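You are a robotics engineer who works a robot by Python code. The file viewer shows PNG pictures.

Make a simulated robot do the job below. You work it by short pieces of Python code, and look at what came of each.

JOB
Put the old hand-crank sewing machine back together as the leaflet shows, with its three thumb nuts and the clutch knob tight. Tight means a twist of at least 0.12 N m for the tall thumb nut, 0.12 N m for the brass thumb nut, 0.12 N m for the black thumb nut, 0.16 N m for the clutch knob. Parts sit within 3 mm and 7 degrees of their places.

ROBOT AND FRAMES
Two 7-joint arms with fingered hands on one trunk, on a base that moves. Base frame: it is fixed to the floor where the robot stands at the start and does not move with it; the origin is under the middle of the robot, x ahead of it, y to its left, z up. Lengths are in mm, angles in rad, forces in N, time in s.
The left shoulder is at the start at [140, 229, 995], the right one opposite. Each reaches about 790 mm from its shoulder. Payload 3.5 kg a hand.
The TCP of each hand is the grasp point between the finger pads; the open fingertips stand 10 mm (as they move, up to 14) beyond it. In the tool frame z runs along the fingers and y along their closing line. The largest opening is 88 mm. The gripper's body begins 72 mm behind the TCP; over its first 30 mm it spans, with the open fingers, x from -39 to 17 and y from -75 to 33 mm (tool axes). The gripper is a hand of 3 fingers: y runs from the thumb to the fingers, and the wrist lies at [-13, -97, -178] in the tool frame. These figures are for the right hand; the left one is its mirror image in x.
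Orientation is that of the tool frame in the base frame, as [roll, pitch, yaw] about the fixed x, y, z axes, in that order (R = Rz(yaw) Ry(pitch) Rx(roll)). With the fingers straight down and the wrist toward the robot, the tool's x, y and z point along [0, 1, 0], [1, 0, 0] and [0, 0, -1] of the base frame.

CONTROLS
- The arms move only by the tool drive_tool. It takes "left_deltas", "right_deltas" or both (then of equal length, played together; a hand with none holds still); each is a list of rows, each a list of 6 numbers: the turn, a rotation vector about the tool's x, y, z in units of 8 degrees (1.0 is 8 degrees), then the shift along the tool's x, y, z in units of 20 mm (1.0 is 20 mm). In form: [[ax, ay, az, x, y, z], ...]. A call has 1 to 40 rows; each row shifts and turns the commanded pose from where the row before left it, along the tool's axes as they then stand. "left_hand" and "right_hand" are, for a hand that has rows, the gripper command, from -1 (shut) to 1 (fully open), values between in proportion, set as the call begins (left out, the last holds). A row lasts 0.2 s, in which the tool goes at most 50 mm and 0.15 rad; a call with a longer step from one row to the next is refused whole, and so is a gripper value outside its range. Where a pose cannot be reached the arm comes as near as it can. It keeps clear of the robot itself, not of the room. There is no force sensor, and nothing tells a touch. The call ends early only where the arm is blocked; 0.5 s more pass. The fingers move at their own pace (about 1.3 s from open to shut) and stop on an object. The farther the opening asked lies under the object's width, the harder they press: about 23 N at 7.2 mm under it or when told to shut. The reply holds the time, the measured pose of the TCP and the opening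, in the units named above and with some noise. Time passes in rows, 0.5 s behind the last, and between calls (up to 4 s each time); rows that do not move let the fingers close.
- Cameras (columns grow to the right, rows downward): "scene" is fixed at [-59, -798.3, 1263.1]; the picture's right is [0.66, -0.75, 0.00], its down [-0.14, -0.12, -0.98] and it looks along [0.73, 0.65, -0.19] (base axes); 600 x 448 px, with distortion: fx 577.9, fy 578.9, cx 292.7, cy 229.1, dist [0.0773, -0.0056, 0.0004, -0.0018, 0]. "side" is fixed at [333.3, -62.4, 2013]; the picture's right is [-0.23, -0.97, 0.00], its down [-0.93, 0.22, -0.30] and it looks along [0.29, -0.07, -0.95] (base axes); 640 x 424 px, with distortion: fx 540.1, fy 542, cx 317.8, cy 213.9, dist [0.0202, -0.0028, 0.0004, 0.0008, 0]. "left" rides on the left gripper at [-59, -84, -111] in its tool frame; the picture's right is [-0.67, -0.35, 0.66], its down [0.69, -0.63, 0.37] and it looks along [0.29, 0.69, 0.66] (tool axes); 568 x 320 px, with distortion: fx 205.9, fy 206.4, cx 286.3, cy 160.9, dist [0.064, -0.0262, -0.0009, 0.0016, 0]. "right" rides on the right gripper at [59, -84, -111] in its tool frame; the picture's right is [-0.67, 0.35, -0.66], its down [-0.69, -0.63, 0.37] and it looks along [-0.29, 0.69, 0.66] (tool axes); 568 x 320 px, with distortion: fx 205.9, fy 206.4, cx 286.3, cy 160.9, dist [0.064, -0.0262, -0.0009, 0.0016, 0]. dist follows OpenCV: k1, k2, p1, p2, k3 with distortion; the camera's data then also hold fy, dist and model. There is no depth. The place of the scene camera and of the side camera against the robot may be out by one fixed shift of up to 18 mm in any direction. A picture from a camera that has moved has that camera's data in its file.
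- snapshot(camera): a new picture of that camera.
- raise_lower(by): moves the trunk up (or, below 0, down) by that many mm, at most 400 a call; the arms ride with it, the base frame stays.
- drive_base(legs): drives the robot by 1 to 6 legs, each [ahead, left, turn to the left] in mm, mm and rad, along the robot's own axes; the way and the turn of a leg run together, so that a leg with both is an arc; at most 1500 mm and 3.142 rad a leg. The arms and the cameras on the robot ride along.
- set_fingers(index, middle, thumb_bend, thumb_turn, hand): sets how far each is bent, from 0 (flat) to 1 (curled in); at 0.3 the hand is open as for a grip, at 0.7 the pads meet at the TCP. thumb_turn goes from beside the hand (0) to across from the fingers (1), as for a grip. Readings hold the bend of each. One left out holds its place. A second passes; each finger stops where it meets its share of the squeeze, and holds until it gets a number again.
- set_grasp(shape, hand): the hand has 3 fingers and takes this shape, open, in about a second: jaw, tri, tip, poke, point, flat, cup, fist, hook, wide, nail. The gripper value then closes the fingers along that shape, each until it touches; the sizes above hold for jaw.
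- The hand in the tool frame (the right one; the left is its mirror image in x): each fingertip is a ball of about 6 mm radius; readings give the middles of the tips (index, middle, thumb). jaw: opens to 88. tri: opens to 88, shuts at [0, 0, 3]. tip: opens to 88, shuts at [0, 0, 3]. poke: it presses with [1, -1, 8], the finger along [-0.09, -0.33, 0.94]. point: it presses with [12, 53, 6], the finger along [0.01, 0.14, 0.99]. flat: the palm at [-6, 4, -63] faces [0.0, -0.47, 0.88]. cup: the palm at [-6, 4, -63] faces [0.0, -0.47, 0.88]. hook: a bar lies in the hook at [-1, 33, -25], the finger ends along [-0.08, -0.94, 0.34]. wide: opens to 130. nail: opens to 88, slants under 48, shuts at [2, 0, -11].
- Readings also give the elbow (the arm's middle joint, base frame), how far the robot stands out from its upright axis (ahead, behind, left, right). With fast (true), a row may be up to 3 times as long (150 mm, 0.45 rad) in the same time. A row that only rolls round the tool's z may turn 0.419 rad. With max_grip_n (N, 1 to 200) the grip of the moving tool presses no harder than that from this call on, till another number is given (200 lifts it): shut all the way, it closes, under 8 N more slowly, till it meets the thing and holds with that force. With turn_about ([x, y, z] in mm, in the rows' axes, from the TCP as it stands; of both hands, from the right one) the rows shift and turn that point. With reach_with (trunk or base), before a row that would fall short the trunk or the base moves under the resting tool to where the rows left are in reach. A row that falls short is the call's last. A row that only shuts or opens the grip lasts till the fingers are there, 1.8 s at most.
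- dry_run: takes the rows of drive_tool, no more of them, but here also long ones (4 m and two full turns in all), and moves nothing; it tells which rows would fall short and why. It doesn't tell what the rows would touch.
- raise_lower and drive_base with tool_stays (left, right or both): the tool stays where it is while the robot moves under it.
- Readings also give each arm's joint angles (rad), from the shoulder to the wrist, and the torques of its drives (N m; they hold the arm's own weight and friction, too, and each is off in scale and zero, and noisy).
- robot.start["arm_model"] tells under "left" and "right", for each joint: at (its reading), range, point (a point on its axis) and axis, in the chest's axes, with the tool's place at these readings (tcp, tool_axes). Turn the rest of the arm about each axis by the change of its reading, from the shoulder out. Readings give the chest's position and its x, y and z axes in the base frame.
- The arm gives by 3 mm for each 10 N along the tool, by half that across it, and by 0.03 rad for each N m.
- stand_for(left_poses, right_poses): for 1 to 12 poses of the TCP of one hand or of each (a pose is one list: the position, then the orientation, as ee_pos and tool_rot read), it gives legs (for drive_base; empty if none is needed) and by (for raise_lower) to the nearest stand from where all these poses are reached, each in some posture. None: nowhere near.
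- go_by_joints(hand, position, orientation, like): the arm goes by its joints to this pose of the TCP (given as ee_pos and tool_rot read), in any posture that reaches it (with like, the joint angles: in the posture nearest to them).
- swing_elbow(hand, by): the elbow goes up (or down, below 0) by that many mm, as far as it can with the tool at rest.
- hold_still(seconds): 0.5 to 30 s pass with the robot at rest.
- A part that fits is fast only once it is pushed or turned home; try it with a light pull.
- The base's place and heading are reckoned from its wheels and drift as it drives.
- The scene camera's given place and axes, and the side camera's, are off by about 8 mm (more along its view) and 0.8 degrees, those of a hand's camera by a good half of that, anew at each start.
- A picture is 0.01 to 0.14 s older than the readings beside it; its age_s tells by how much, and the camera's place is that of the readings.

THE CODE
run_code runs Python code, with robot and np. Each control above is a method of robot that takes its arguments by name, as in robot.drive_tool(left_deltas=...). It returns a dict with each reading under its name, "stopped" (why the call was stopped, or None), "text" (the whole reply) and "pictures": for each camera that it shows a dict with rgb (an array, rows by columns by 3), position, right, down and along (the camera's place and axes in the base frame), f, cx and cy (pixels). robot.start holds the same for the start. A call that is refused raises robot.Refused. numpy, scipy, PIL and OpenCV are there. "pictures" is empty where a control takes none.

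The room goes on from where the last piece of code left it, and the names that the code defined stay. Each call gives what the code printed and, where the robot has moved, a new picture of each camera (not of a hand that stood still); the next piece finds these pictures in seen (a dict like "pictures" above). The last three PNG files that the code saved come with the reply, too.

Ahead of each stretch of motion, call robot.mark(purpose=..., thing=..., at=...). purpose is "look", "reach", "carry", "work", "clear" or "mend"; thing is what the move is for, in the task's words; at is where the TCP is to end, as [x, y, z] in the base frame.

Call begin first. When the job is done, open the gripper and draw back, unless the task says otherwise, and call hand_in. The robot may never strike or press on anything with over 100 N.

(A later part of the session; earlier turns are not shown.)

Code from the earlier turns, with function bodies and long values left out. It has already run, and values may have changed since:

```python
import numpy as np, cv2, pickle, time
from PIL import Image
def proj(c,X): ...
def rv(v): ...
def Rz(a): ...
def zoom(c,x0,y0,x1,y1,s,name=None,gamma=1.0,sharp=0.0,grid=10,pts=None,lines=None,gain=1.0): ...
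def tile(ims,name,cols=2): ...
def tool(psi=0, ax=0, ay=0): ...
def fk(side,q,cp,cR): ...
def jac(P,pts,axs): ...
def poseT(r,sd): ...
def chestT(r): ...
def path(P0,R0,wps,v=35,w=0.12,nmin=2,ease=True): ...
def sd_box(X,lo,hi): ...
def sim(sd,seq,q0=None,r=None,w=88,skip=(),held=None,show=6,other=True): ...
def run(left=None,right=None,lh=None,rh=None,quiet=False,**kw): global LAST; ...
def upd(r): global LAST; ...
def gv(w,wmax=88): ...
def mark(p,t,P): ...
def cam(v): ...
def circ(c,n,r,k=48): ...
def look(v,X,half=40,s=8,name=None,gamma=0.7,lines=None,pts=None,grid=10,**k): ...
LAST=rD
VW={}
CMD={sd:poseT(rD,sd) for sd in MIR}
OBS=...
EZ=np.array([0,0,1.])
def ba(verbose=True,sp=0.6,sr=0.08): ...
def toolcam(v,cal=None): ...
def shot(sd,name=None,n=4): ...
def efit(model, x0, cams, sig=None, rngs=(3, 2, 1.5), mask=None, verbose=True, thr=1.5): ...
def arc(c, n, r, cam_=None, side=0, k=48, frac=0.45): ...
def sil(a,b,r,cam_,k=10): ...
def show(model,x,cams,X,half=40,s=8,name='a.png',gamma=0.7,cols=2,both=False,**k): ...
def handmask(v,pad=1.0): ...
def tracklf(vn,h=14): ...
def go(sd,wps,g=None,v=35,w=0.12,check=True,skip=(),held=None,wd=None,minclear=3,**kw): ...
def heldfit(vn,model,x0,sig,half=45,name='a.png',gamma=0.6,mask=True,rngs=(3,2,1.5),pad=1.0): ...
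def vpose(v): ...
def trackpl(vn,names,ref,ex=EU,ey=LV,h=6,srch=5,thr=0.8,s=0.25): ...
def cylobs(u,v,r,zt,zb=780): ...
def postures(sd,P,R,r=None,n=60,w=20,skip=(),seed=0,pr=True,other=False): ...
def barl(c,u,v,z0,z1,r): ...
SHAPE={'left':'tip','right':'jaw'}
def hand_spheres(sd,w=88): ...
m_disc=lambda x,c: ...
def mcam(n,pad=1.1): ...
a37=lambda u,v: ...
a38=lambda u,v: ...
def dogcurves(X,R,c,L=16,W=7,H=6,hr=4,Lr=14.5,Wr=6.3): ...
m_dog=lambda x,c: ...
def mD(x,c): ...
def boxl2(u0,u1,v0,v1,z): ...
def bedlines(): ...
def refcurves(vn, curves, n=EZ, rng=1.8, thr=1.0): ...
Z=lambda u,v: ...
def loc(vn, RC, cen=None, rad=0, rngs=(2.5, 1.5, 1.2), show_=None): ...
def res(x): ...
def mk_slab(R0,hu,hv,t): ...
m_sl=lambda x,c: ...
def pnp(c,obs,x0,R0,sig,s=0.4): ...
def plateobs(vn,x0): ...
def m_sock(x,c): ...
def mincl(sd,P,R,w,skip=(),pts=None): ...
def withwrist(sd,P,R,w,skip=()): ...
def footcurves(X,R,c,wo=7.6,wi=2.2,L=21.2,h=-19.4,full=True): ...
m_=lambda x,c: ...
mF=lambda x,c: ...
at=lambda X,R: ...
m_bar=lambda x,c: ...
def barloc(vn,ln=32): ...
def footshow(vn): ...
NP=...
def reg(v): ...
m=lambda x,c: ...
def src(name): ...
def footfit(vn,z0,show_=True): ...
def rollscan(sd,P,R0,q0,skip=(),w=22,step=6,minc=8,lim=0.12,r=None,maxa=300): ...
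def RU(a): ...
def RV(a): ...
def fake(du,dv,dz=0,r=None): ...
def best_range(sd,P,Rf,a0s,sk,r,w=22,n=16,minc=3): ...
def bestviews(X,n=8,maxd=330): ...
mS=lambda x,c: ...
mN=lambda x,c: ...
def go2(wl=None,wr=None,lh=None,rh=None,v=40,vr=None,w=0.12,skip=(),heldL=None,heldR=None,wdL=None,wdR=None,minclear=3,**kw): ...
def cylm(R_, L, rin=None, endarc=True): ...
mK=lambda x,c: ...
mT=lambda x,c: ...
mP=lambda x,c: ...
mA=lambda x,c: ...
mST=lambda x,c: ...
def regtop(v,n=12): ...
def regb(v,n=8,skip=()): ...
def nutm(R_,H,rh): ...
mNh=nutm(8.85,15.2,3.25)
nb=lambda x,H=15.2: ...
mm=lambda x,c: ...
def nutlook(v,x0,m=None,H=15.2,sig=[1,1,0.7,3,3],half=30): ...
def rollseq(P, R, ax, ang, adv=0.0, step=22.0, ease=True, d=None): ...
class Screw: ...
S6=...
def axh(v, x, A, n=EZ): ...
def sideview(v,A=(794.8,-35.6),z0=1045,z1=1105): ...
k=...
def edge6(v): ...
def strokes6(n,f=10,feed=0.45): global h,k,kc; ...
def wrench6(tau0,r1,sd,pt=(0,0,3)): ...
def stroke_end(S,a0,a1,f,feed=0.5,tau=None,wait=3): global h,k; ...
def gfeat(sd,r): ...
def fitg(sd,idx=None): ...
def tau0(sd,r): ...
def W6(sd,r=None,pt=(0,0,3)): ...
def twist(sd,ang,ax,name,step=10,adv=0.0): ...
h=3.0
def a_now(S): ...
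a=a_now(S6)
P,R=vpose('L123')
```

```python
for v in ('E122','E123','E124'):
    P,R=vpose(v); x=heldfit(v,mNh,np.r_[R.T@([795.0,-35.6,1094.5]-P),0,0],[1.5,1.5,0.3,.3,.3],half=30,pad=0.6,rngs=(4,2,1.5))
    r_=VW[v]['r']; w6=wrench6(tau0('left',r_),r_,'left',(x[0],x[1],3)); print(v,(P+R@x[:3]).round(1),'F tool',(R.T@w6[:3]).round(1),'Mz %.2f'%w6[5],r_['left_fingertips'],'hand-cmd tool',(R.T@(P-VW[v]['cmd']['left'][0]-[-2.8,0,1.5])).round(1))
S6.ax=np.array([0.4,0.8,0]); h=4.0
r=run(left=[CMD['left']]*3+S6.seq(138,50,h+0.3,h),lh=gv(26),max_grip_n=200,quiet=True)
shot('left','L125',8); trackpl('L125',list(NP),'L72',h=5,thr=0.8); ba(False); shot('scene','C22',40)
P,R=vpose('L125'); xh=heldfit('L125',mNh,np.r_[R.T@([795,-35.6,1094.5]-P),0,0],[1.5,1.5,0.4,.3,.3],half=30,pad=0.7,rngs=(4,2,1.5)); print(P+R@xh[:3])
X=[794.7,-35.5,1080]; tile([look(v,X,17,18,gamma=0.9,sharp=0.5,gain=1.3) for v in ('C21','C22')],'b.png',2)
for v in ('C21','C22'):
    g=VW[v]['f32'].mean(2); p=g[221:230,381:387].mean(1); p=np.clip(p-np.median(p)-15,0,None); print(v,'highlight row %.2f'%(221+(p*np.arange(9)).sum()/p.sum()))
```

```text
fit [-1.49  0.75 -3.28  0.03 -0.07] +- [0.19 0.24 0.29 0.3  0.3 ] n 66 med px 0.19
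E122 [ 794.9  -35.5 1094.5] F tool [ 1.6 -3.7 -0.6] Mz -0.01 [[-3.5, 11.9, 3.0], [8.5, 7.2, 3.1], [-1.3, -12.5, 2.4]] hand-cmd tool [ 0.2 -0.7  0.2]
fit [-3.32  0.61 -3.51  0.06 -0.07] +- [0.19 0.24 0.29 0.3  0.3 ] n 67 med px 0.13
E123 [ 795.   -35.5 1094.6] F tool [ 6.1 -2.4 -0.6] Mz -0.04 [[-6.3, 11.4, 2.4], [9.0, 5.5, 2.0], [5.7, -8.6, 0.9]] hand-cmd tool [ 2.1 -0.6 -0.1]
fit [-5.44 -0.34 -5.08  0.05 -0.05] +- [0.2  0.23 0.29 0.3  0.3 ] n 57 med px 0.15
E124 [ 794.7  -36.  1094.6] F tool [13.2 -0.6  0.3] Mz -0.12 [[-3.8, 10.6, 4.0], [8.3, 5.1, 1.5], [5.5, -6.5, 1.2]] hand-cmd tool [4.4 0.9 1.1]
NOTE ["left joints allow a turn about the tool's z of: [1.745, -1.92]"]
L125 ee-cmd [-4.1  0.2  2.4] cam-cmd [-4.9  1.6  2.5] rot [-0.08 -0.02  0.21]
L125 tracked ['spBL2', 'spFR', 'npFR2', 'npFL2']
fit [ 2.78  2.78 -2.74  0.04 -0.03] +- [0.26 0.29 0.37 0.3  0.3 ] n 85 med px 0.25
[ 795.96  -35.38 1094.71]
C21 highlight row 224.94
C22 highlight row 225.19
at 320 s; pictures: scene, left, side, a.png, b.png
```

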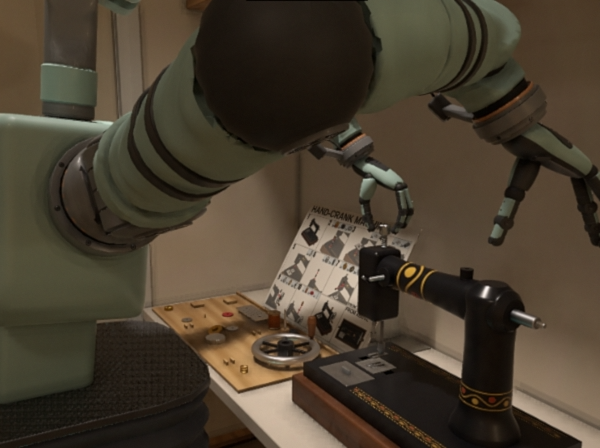

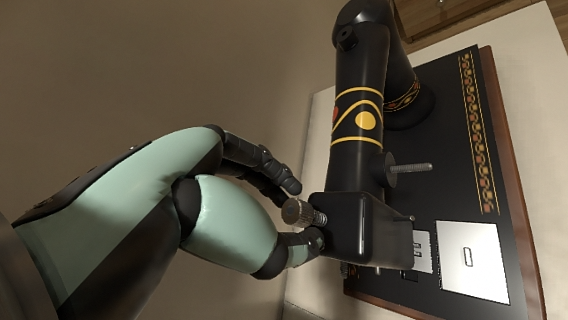

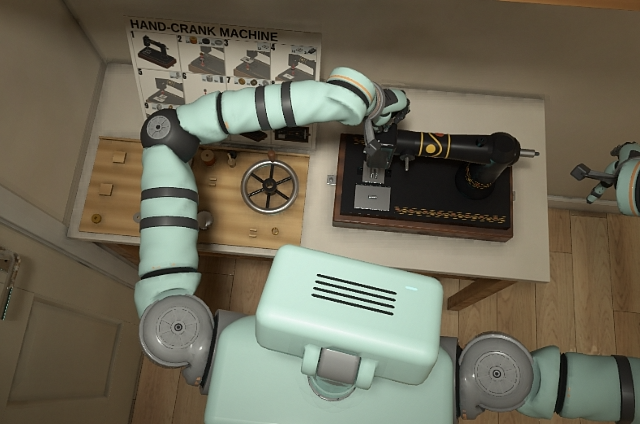

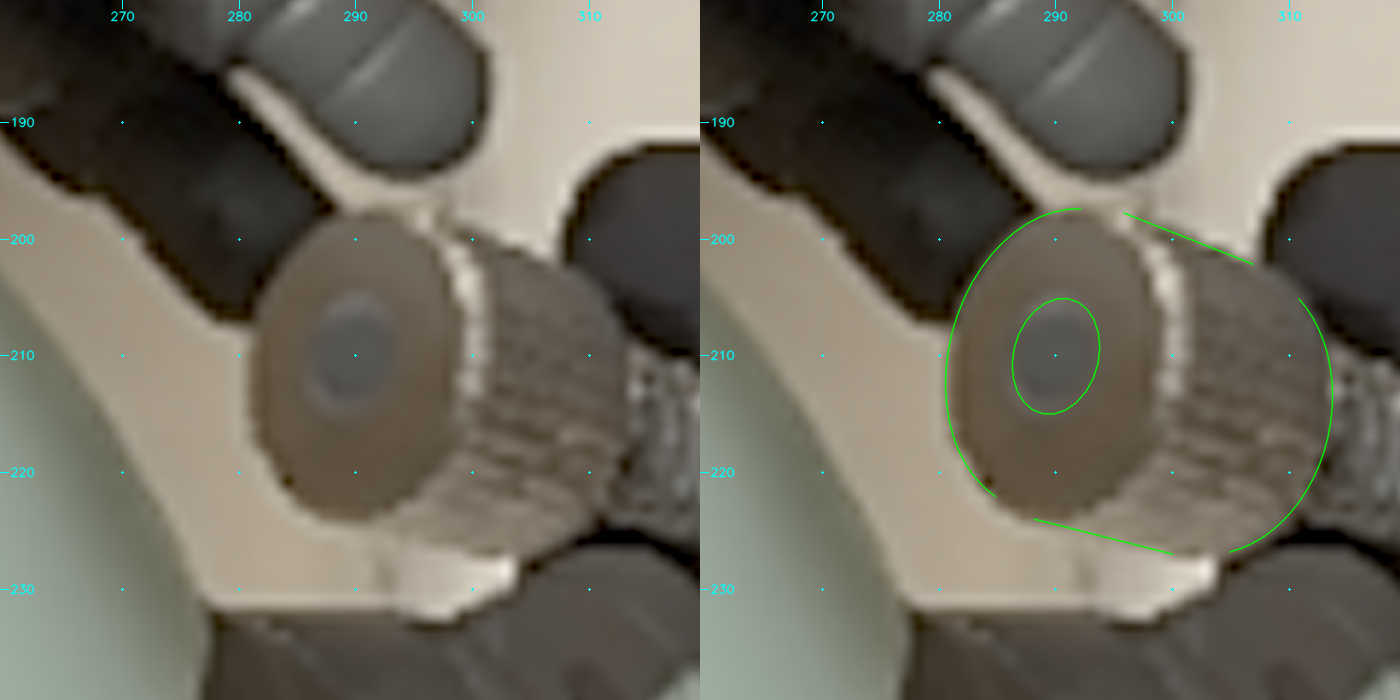

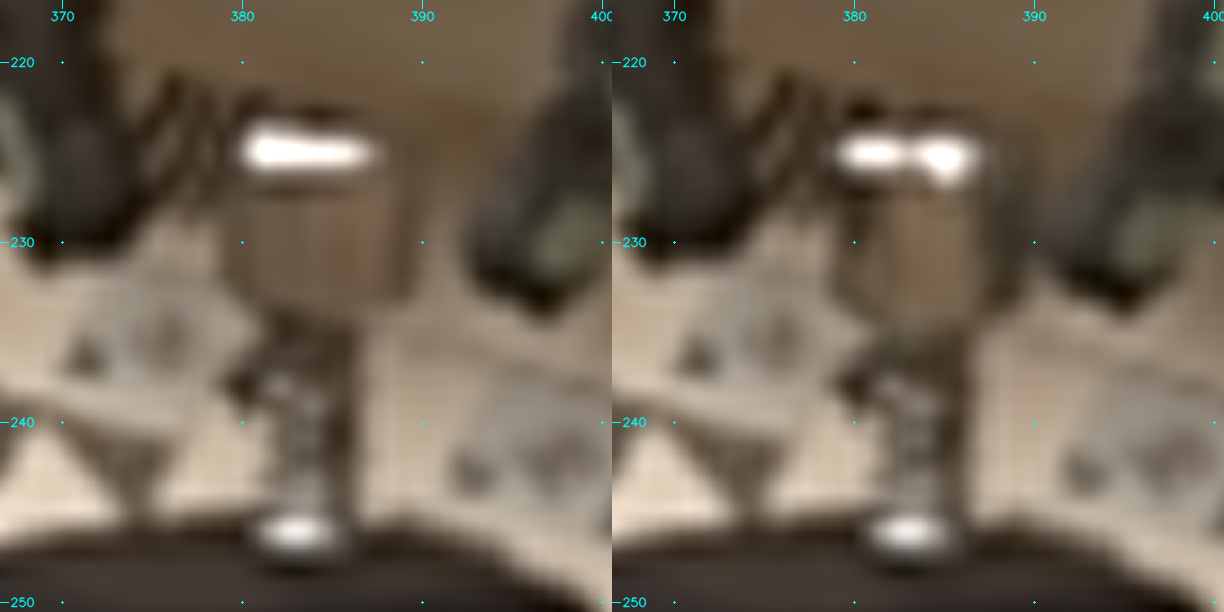

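```python
NUT6=np.array([795.0,-35.6,1094.6])
def nutin(v,m=None,X=None,H=15.2):
    P,R=vpose(v); c=toolcam(v); c['mask']=handmask(v,0.6); x0=np.r_[R.T@((NUT6 if X is None else X)-P),0,0]
    return efit(m or mNh,x0,[c],[1.5,1.5,0.4,.3,.3],(4,2,1.5),verbose=False)
def state(sd,v,m=None,X=None):
    shot(sd,v,6); x=nutin(v,m,X); r=LAST; w6=W6(sd,pt=(x[0],x[1],3)); R=vpose(v)[1]
    print('  nut',x[:3].round(1),'F tool',(R.T@w6[:3]).round(1),'Mz %.2f'%w6[5],r[sd+'_width'],r[sd+'_fingertips']); return x,w6
P,R=CMD['left']; P1=P+R@[1.8,1.2,0]
r=run(left=[(P1,R)]*3,lh=-1,max_grip_n=20,quiet=True); x,w6=state('left','T3')
P,R=CMD['left']; r=run(left=rollseq(P,R,(0.5,0.8),14,0,step=7,ease=False,d=R@[-1.8,0,0]),quiet=True); x,w6=state('left','T4')
tile([zoom(toolcam(v),270,180,330,245,12,gamma=0.6,sharp=0.7) for v in ('T3','T4')],'a.png',2)
```

```text
NOTE ["left joints allow a turn about the tool's z of: [1.745, -1.92]"]
T3 ee-cmd [-4.9  0.2  2.8] cam-cmd [-4.5  1.2  1.8] rot [-0.02 -0.05 -0.15]
  nut [ 0.9  1.1 -3. ] F tool [-2.5 -1.   1.2] Mz -0.03 9.9 [[-5.5, 11.6, 4.5], [9.1, 10.1, 3.0], [-1.0, -11.9, 2.2]]
NOTE ["left joints allow a turn about the tool's z of: [1.571, -2.094]"]
T4 ee-cmd [-3.6  1.5  2.4] cam-cmd [-3.1  2.1  2. ] rot [ 0.12 -0.08 -0.14]
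  nut [ 0.9  1.1 -3.1] F tool [ 1.4 -1.3 -1.6] Mz -0.07 8.0 [[-7.3, 10.4, 2.7], [10.7, 8.6, 2.5], [-3.3, -11.6, 1.5]]
at 323 s; pictures: scene, left, side, a.png
```

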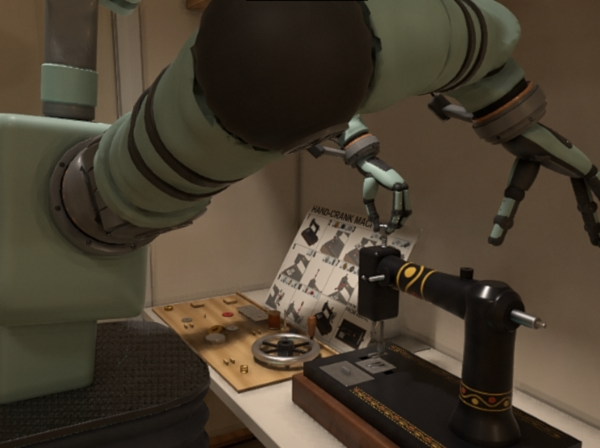

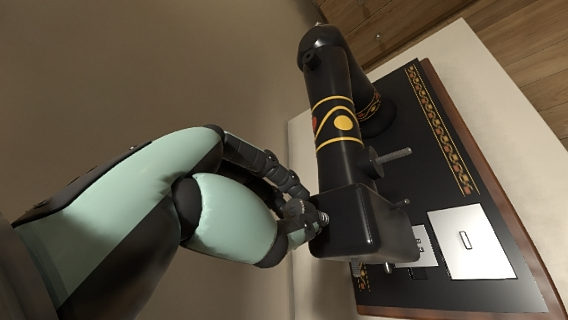

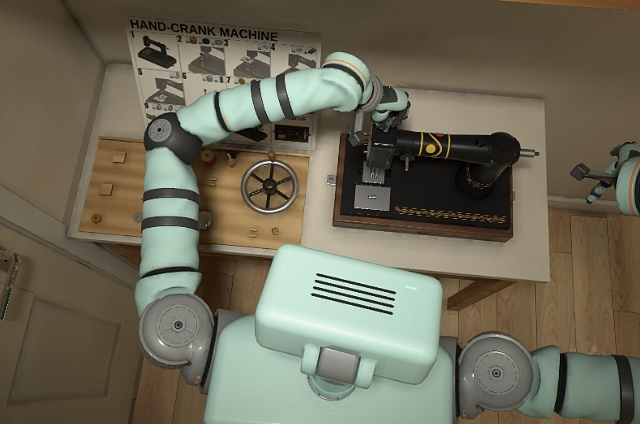

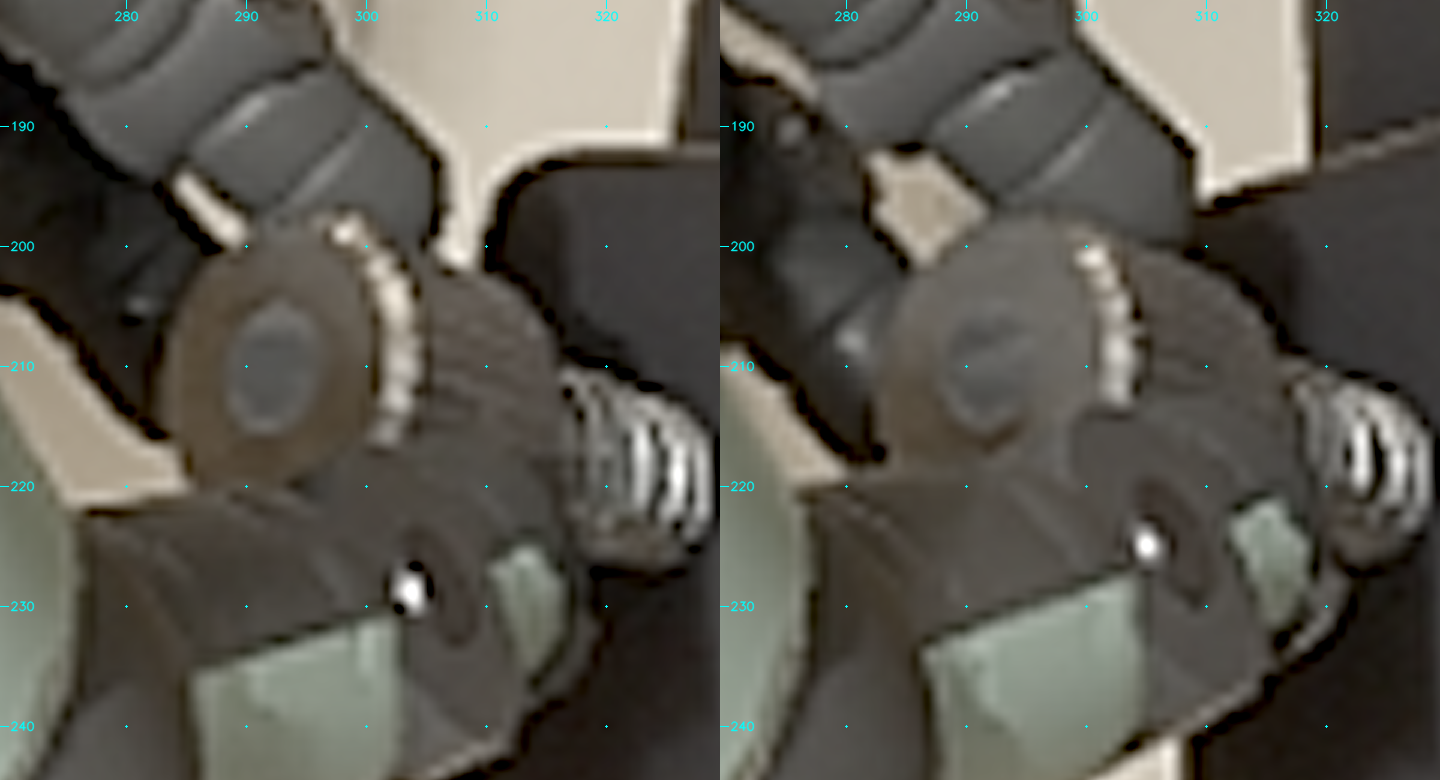

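```python
P,R=CMD['left']; r=run(left=rollseq(P,R,(0.5,0.8),14,0,step=7,ease=False,d=R@[2.0,0,0]),quiet=True); x,w6=state('left','T5')
for v in ('T3','T4','T5'): trackpl(v,list(NP),'L72',h=5,thr=0.8)
ba(False)
def unroll(v,A,z0,z1,R_=8.8,a0=None,span=100,s=8):
    c=cam(v); d=c['position']-A; a0=np.degrees(np.arctan2(d[1],d[0])) if a0 is None else a0
    a=np.radians(a0+np.arange(-span/2,span/2,1/s)); z=np.arange(z1,z0,-0.1)
    X=np.stack([A[0]+R_*np.cos(a)[None]+0*z[:,None],A[1]+R_*np.sin(a)[None]+0*z[:,None],z[:,None]+0*a[None]],2).reshape(-1,3)
    U=proj(c,X).reshape(len(z),len(a),2).astype(np.float32); im=cv2.remap(c['f32'],U[...,0],U[...,1],cv2.INTER_CUBIC)
    im=im-cv2.GaussianBlur(im,(0,0),30); return np.clip(128+im*9,0,255).astype(np.uint8)
ims=[]
for v in ('L125','T3','T4','T5'):
    x=nutin(v); P,R=vpose(v); A=P+R@x[:3]; ims.append(unroll(v,A,A[2]-15,A[2]+0.5,a0=160,span=170))
Image.fromarray(np.vstack(ims)).save('b.png')
tile([zoom(toolcam(v),270,180,330,245,10,gamma=0.6,sharp=0.7) for v in ('T3','T4','T5')],'a.png',3)
```

```text
NOTE ["left joints allow a turn about the tool's z of: [1.222, -2.269]"]
T5 ee-cmd [-4.2  0.2  1.5] cam-cmd [-3.7  2.5  1.1] rot [ 0.16 -0.02  0.09]
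  nut [-0.3  1.2 -3.9] F tool [-0.9 -1.4  1.5] Mz -0.08 7.5 [[-8.1, 10.0, 2.9], [9.8, 6.6, 3.0], [-5.0, -9.9, 2.5]]
T3 tracked ['spBR', 'spBL2', 'spFR', 'npFR2', 'npFL2', 'slFL2']
T4 tracked ['spBL2', 'spFR', 'npFR2', 'npFL2', 'slFL2']
T5 tracked ['spBR', 'spBL2', 'spFR', 'npFR2', 'npFL2', 'slFL2']
at 324 s; pictures: scene, left, side, b.png, a.png
```

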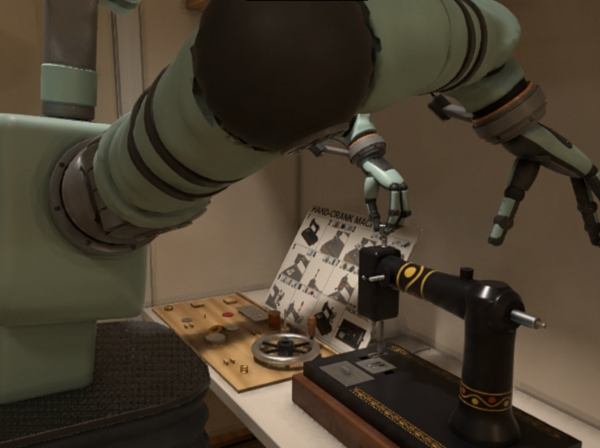

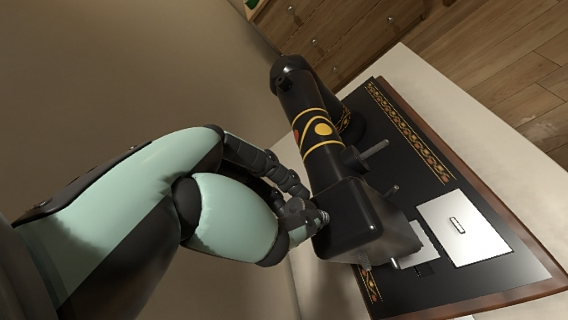

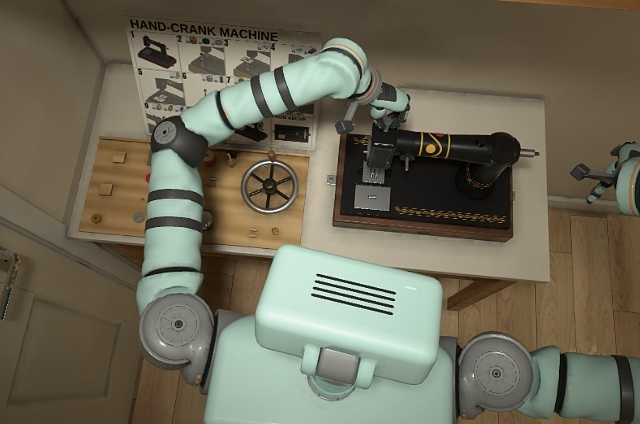

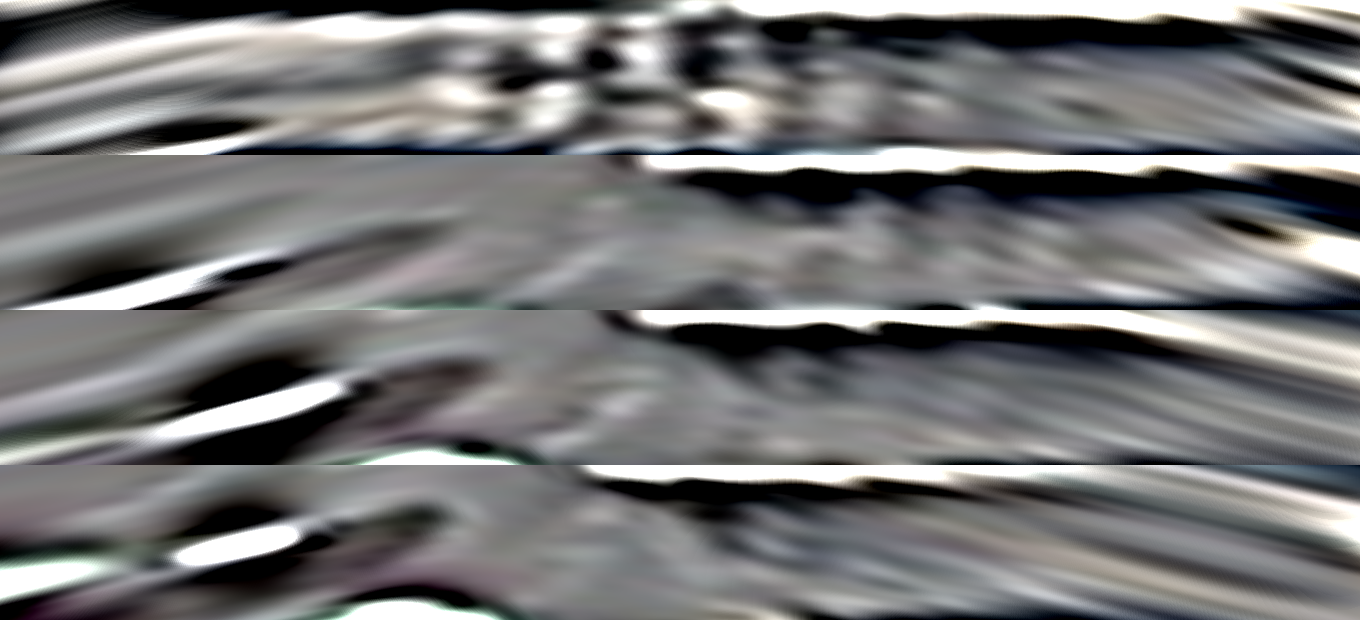

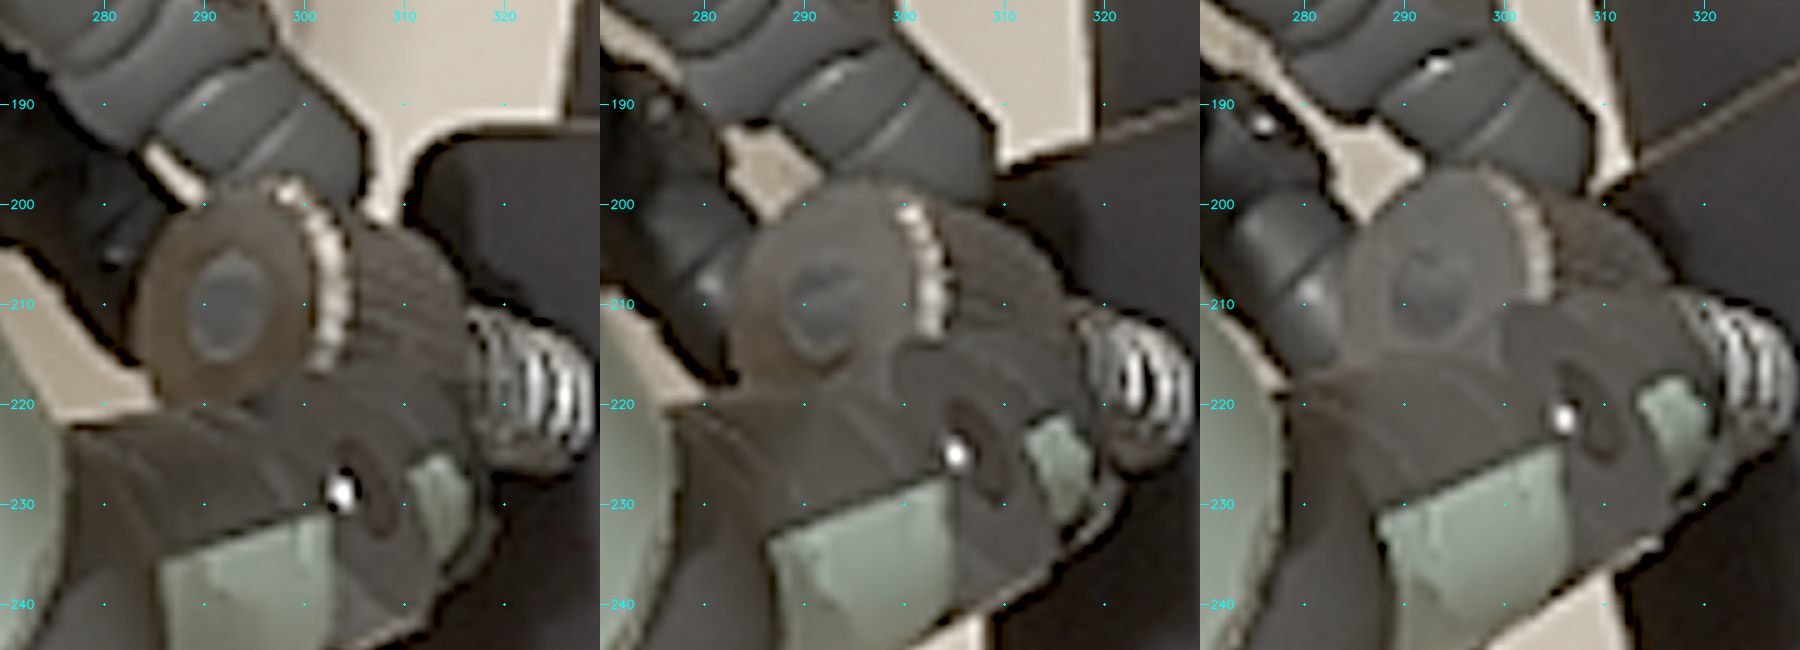

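```python
OBS['topstud']=cylobs(795,-35.6,5,1080); OBS['nut6']=cylobs(795,-35.6,8.9,1094.7)
_n6=OBS['nut6']; OBS['nut6']=lambda X: sd_box(np.c_[np.hypot(X[:,0]-795,X[:,1]+35.6),0*X[:,0],X[:,2]],[-8.9,-1,1079.4],[8.9,1,1094.7])
NC=np.array([795.0,-35.6,1087.0]); SHAPE['left']='tip'
P0,R0=poseT(LAST,'left')
for psi,ay in ((-15,-60),(-25,-60),(-15,-75)):
    Rg=tool(psi,0,ay); Pg=NC-Rg@[0,-0.5,2.5]; Pu=P0+[0,4,26]
    s_=path(Pu,tool(-62),[(Pg-Rg[:,2]*24+[0,0,8],Rg),(Pg,Rg)],v=25)
    q,wo,Q=sim('left',s_,w=32,show=4)
    tw=[(NC-Rz(-a)@Rg@[0,-0.5,2.5],Rz(-a)@Rg) for a in range(0,50,8)]
    q2,wo,Q=sim('left',tw,q0=q,w=16,show=6)
SHAPE['left']='jaw'
```

```text
left 14 rows ikerr 0.2 q [ 1.15  0.75 -0.88  1.85  1.34 -0.76  1.61] elbow [ 623.  400. 1107.] | tips/nut6 5@13, fingers/nut6 7@13, upper/chest 11@0, tips/topstud 11@13
left 7 rows ikerr 0.1 q [ 1.37  0.41 -0.82  0.93  2.71 -1.62  0.43] elbow [ 661.  286. 1133.] | tips/nut6 -3@2, fingers/nut6 0@0, tips/topstud 4@2, fingers/topstud 8@0, upper/chest 12@6, tips/head 24@0
left 13 rows ikerr 0.1 q [ 1.17  0.73 -0.88  1.71  1.76 -0.76  1.15] elbow [ 629.  393. 1112.] | tips/nut6 5@12, fingers/nut6 7@12, upper/chest 11@0, tips/topstud 11@12
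left 7 rows ikerr 0.1 q [ 1.46  0.21 -0.61  0.55  2.73 -2.06  0.45] elbow [ 661.  223. 1148.] | tips/nut6 -3@1, fingers/nut6 0@1, tips/topstud 4@1, upper/chest 7@6, fingers/topstud 8@1, tips/head 24@0
left 15 rows ikerr 0.2 q [ 0.99  0.7  -0.81  1.82  1.39 -0.53  1.45] elbow [ 603.  402. 1063.] | tips/nut6 5@14, fingers/nut6 7@14, upper/chest 11@0, tips/topstud 11@14
left 7 rows ikerr 0.1 q [ 1.28  0.27 -0.57  0.76  2.73 -1.82  0.57] elbow [ 653.  258. 1101.] | tips/nut6 -3@2, fingers/nut6 1@2, tips/topstud 4@2, fingers/topstud 7@2, upper/chest 12@6, fingers/head 22@1
at 324 s; pictures: none, as the robot has not moved
```

```python
mark('reach','tall thumb nut: side pinch to draw it tight',NC+[0,0,1])
P,R=CMD['left']
r=run(left=[(P,R)]*2+path(P,R,[(P+[0,1,12],R),(P+[1,6,27],tool(-66))],v=9),lh=gv(36),max_grip_n=200,quiet=True)
upd(robot.set_grasp(shape='tip',hand='left')); SHAPE['left']='tip'
Rg=tool(-8,0,-62); PS=np.array([0,-0.5,2.3]); Pg=NC-Rg@PS
r=go('left',[(Pg-Rg[:,2]*24+[0,0,8],Rg),(Pg,Rg)],g=gv(32),v=14,w=0.13,wd=32,skip=())
def nutw(R_,H,rh,n):
    # nut in the table frame: x[:3] centre of the outer face, axis n pointing to the outside
    n=np.array(n,float)
    return lambda x,c:[circ(x[:3],n,rh,24),arc(x[:3],n,R_-0.4,c,-1),arc(x[:3]-H*n,n,R_-0.3,c,1,frac=0.35)]+sil(x[:3]-H*n,x[:3],R_,c,10)
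mN6=nutw(8.85,15.2,3.25,EZ)
def state2(sd,v,m,X,n,H,showit=True):
    shot(sd,v,6); c=cam(v); c['mask']=handmask(v,0.7); x=efit(m,X,[c],[1.5,1.5,1.5],(4,2,1.5),verbose=False)
    P,R=vpose(v); ct=R.T@(x-np.array(n)*H/2-P); r=LAST; w6=wrenchW(sd,r,ct)
    print('  centre in tool',ct.round(1),'F tool',(R.T@w6[:3]).round(1),'M axis %.2f'%(w6[3:]@n),r[sd+'_width'],r[sd+'_fingertips'][::2])
    if showit: show(m,x,[c],x-np.array(n)*H/2,30,12,'a.png',both=True,gamma=0.6)
    return ct,w6
def wrenchW(sd,r,pt,n=None):
    cp,cR=chestT(r); p,A,pts,axs=fk(sd,r[sd+'_joint angles'],cp,cR); J=jac(p+A@np.array(pt,float),pts,axs).copy(); J[:3]/=1000
    d=np.array(r[sd+'_joint torques'])-tau0(sd,r); W=1/np.array([.35,.35,.2,.2,.06,.06,.04]); n=AXN if n is None else n
    B=np.c_[J[:3].T,J[3:].T@n]; x=-np.linalg.lstsq(B*W[:,None],d*W,rcond=None)[0]
    global SIGM; SIGM=np.sqrt(np.linalg.inv((B*W[:,None]).T@(B*W[:,None]))[3,3]); return np.r_[x[:3],x[3]*n]
AXN=EZ
if r: ct,w6=state2('left','T6',mN6,NUT6,EZ,15.2); print(SIGM)
```

```text
NOTE ["left joints allow a turn about the tool's z of: [1.396, -2.094]"]
left 15 rows ikerr 0.2 q [ 1.08  0.72 -0.84  1.93  1.1  -0.85  1.89] elbow [ 617.  398. 1087.] | tips/nut6 5@14, fingers/nut6 7@14, upper/chest 11@0, tips/topstud 11@14
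NOTE ["left joints allow a turn about the tool's z of: [6.283, -1.92]"]
left P [ 794.   -34.9 1088.4] err [-3.3 -0.9  2.6] rot [-0.2 -0.1  0.2] w 30.9 q [ 1.07  0.71 -0.82  1.95  1.09 -0.87  1.91] elb [ 618.  399. 1080.] stop None
T6 ee-cmd [-3.3 -0.9  2.6] cam-cmd [-4.   0.2  2.2] rot [-0.11 -0.02  0.12]
  centre in tool [0.5 1.  1.4] F tool [-0.1  0.2 -0. ] M axis -0.04 30.9 [[0.1, 22.1, 2.6], [0.4, -22.4, 3.4]]
0.11078060085640971
at 331 s; pictures: scene, left, side, a.png
```

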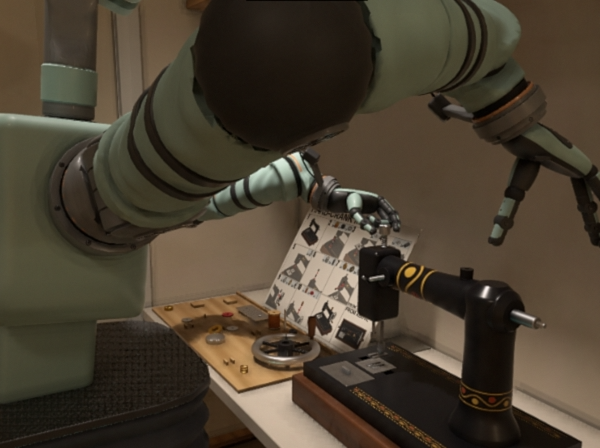

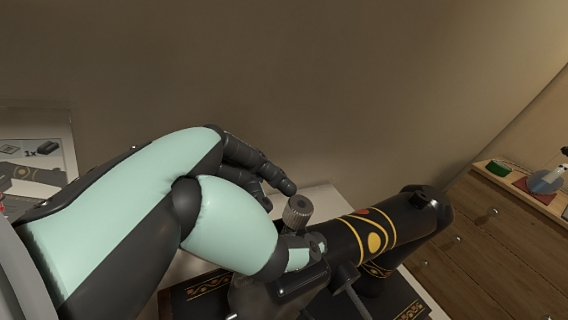

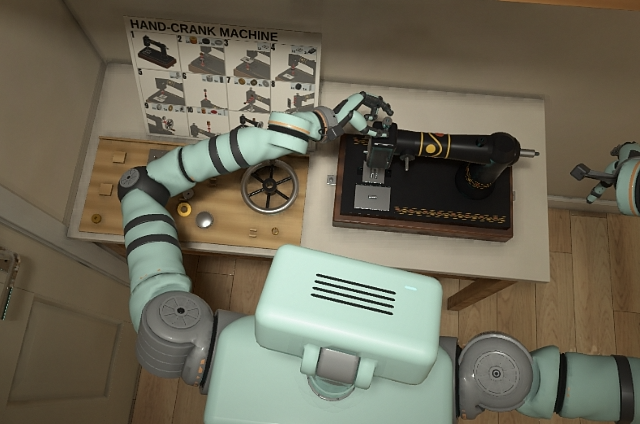

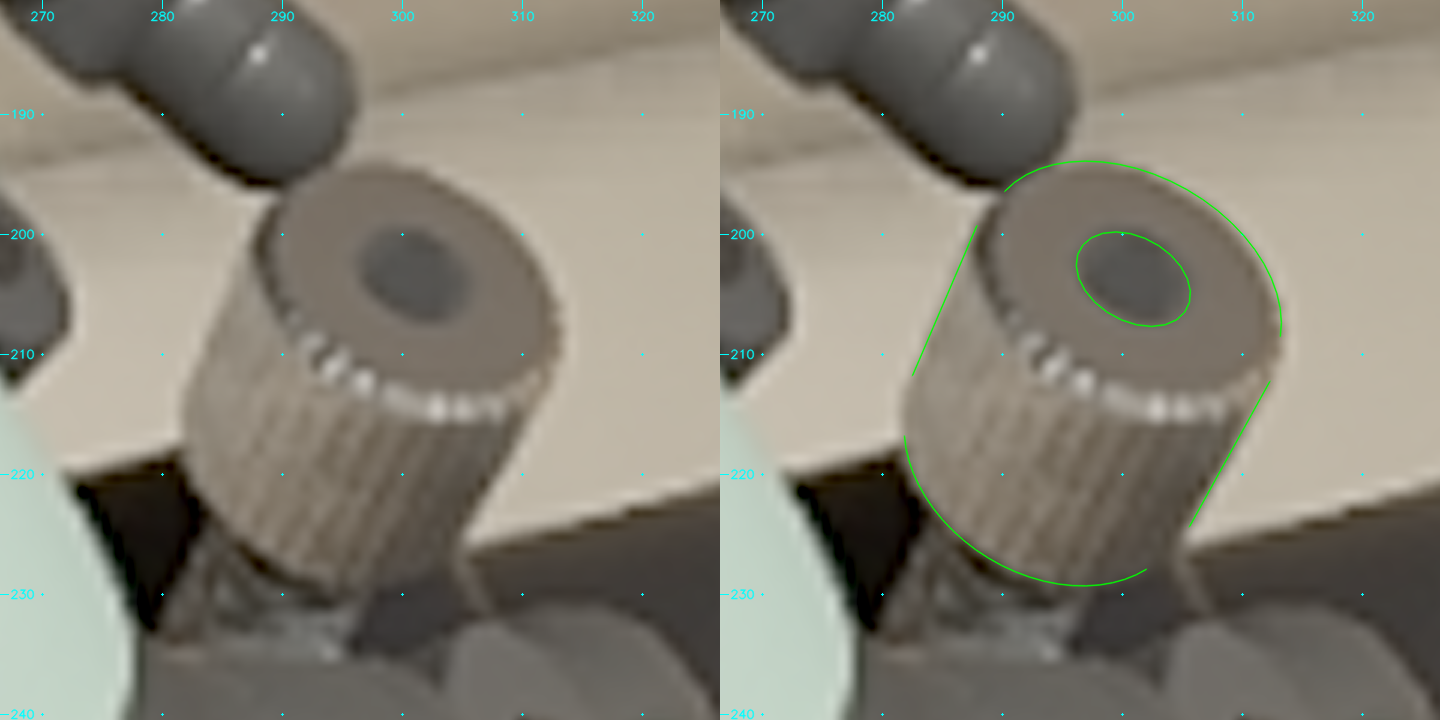

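```python
mark('work','tall thumb nut: draw it tight',NC+[0,0,1])
P,R=CMD['left']; P1=P+R@[0.2,1.3,-0.7]
r=run(left=[(P1,R)]*4,lh=-1,max_grip_n=200,quiet=True); ct,w6=state2('left','T7',mN6,NUT6,EZ,15.2,False)
def twistW(sd,ang,pt,n,step=8.2,d=None):
    # turn the hand by ang (deg, right-handed about n) about the line through tool point pt
    P,R=CMD[sd]; C=P+R@np.array(pt,float); N=int(np.ceil(abs(ang)/step)); d=np.zeros(3) if d is None else np.array(d,float); s_=[]
    for i in range(1,N+1):
        Q=rv(np.array(n,float)*np.radians(ang*i/N)); s_.append((C+d*i/N-Q@R@np.array(pt,float),Q@R))
    return run(**{sd:s_},quiet=True)
r=twistW('left',24,ct,-EZ); ct2,w6=state2('left','T8',mN6,NUT6,EZ,15.2,False)
tile([zoom(toolcam(v),270,180,330,245,10,gamma=0.6,sharp=0.7) for v in ('T6','T7','T8')],'a.png',3)
```

```text
NOTE ["left joints allow a turn about the tool's z of: [6.283, -1.92]"]
T7 ee-cmd [-2.  -0.5 -0. ] cam-cmd [-2.3 -0.1 -0.5] rot [-0.1   0.13  0.17]
  centre in tool [-2.7 -0.8  0.8] F tool [ 2.1 -3.2  4. ] M axis 0.37 14.3 [[-6.8, 9.8, 3.1], [-0.8, -13.6, 2.2]]
NOTE ["left joints allow a turn about the tool's z of: [1.745, -1.92]"]
T8 ee-cmd [-3.7 -4.4  1.1] cam-cmd [-6.1 -3.2  0.9] rot [-0.08 -0.42 -0.19]
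  centre in tool [ 0.2 -0.6 -2.1] F tool [-1.9  2.7  7.7] M axis -0.06 11.8 [[-1.4, 9.1, 2.0], [-2.1, -12.2, 2.4]]
at 333 s; pictures: scene, left, side, a.png
```

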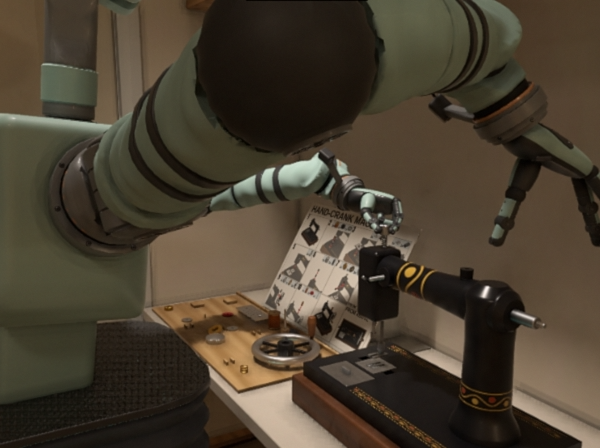

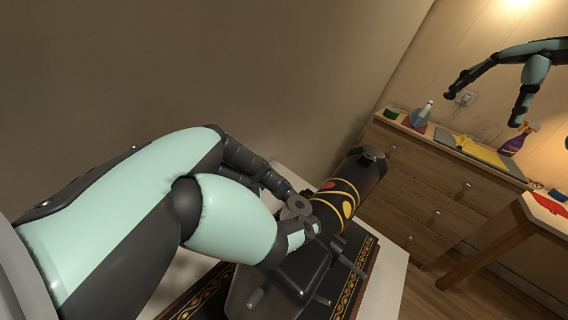

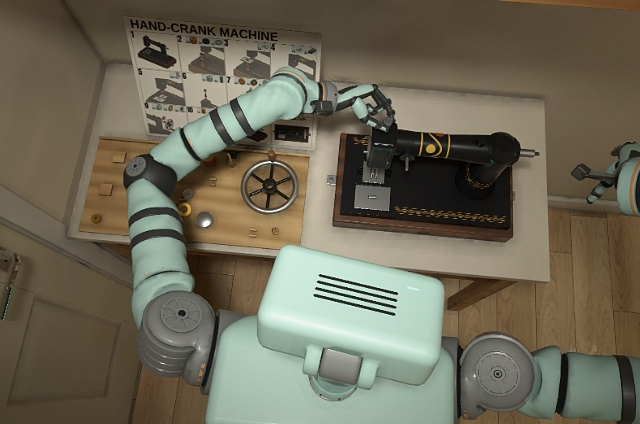

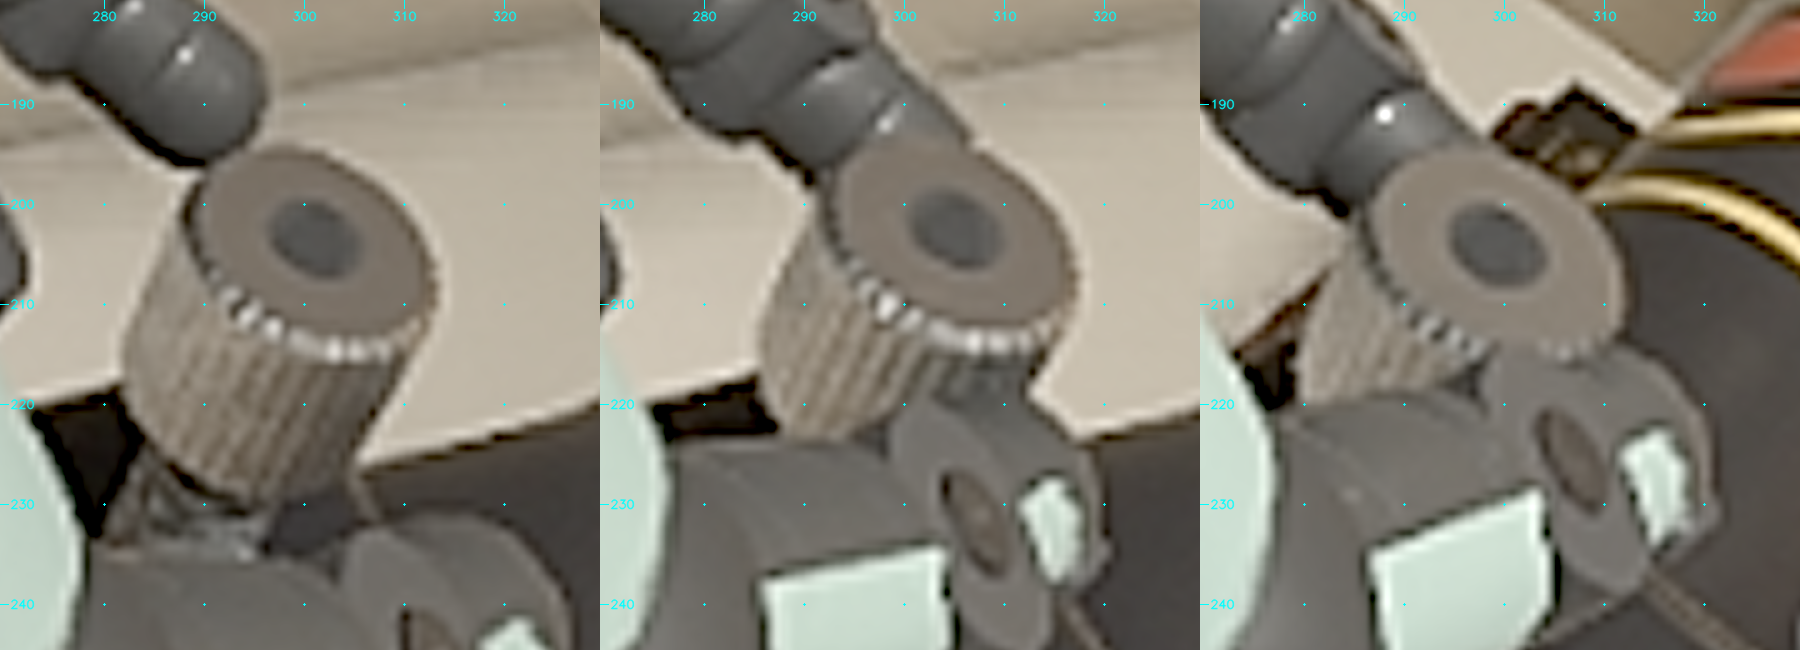

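```python
P,R=CMD['left']; hd=R[:,2].copy(); hd[2]=0; hd/=np.linalg.norm(hd)
r=twistW('left',24,[0,-0.6,0.5],-EZ,d=-hd*3.5); ct2,w6=state2('left','T9',mN6,NUT6,EZ,15.2,False)
tile([zoom(toolcam(v),270,180,330,245,10,gamma=0.6,sharp=0.7) for v in ('T7','T8','T9')],'a.png',3)
```

```text
NOTE ["left joints allow a turn about the tool's z of: [0.873, -1.745]"]
T9 ee-cmd [-8.4 -6.5  1.8] cam-cmd [-8.6 -6.5  1. ] rot [-0.16 -0.07 -0.06]
  centre in tool [ 0.8  0.1 -3.2] F tool [-6.5  4.5 16.4] M axis 0.06 11.1 [[-1.4, 9.1, 2.0], [-3.1, -10.4, 2.0]]
at 334 s; pictures: scene, left, side, a.png
```

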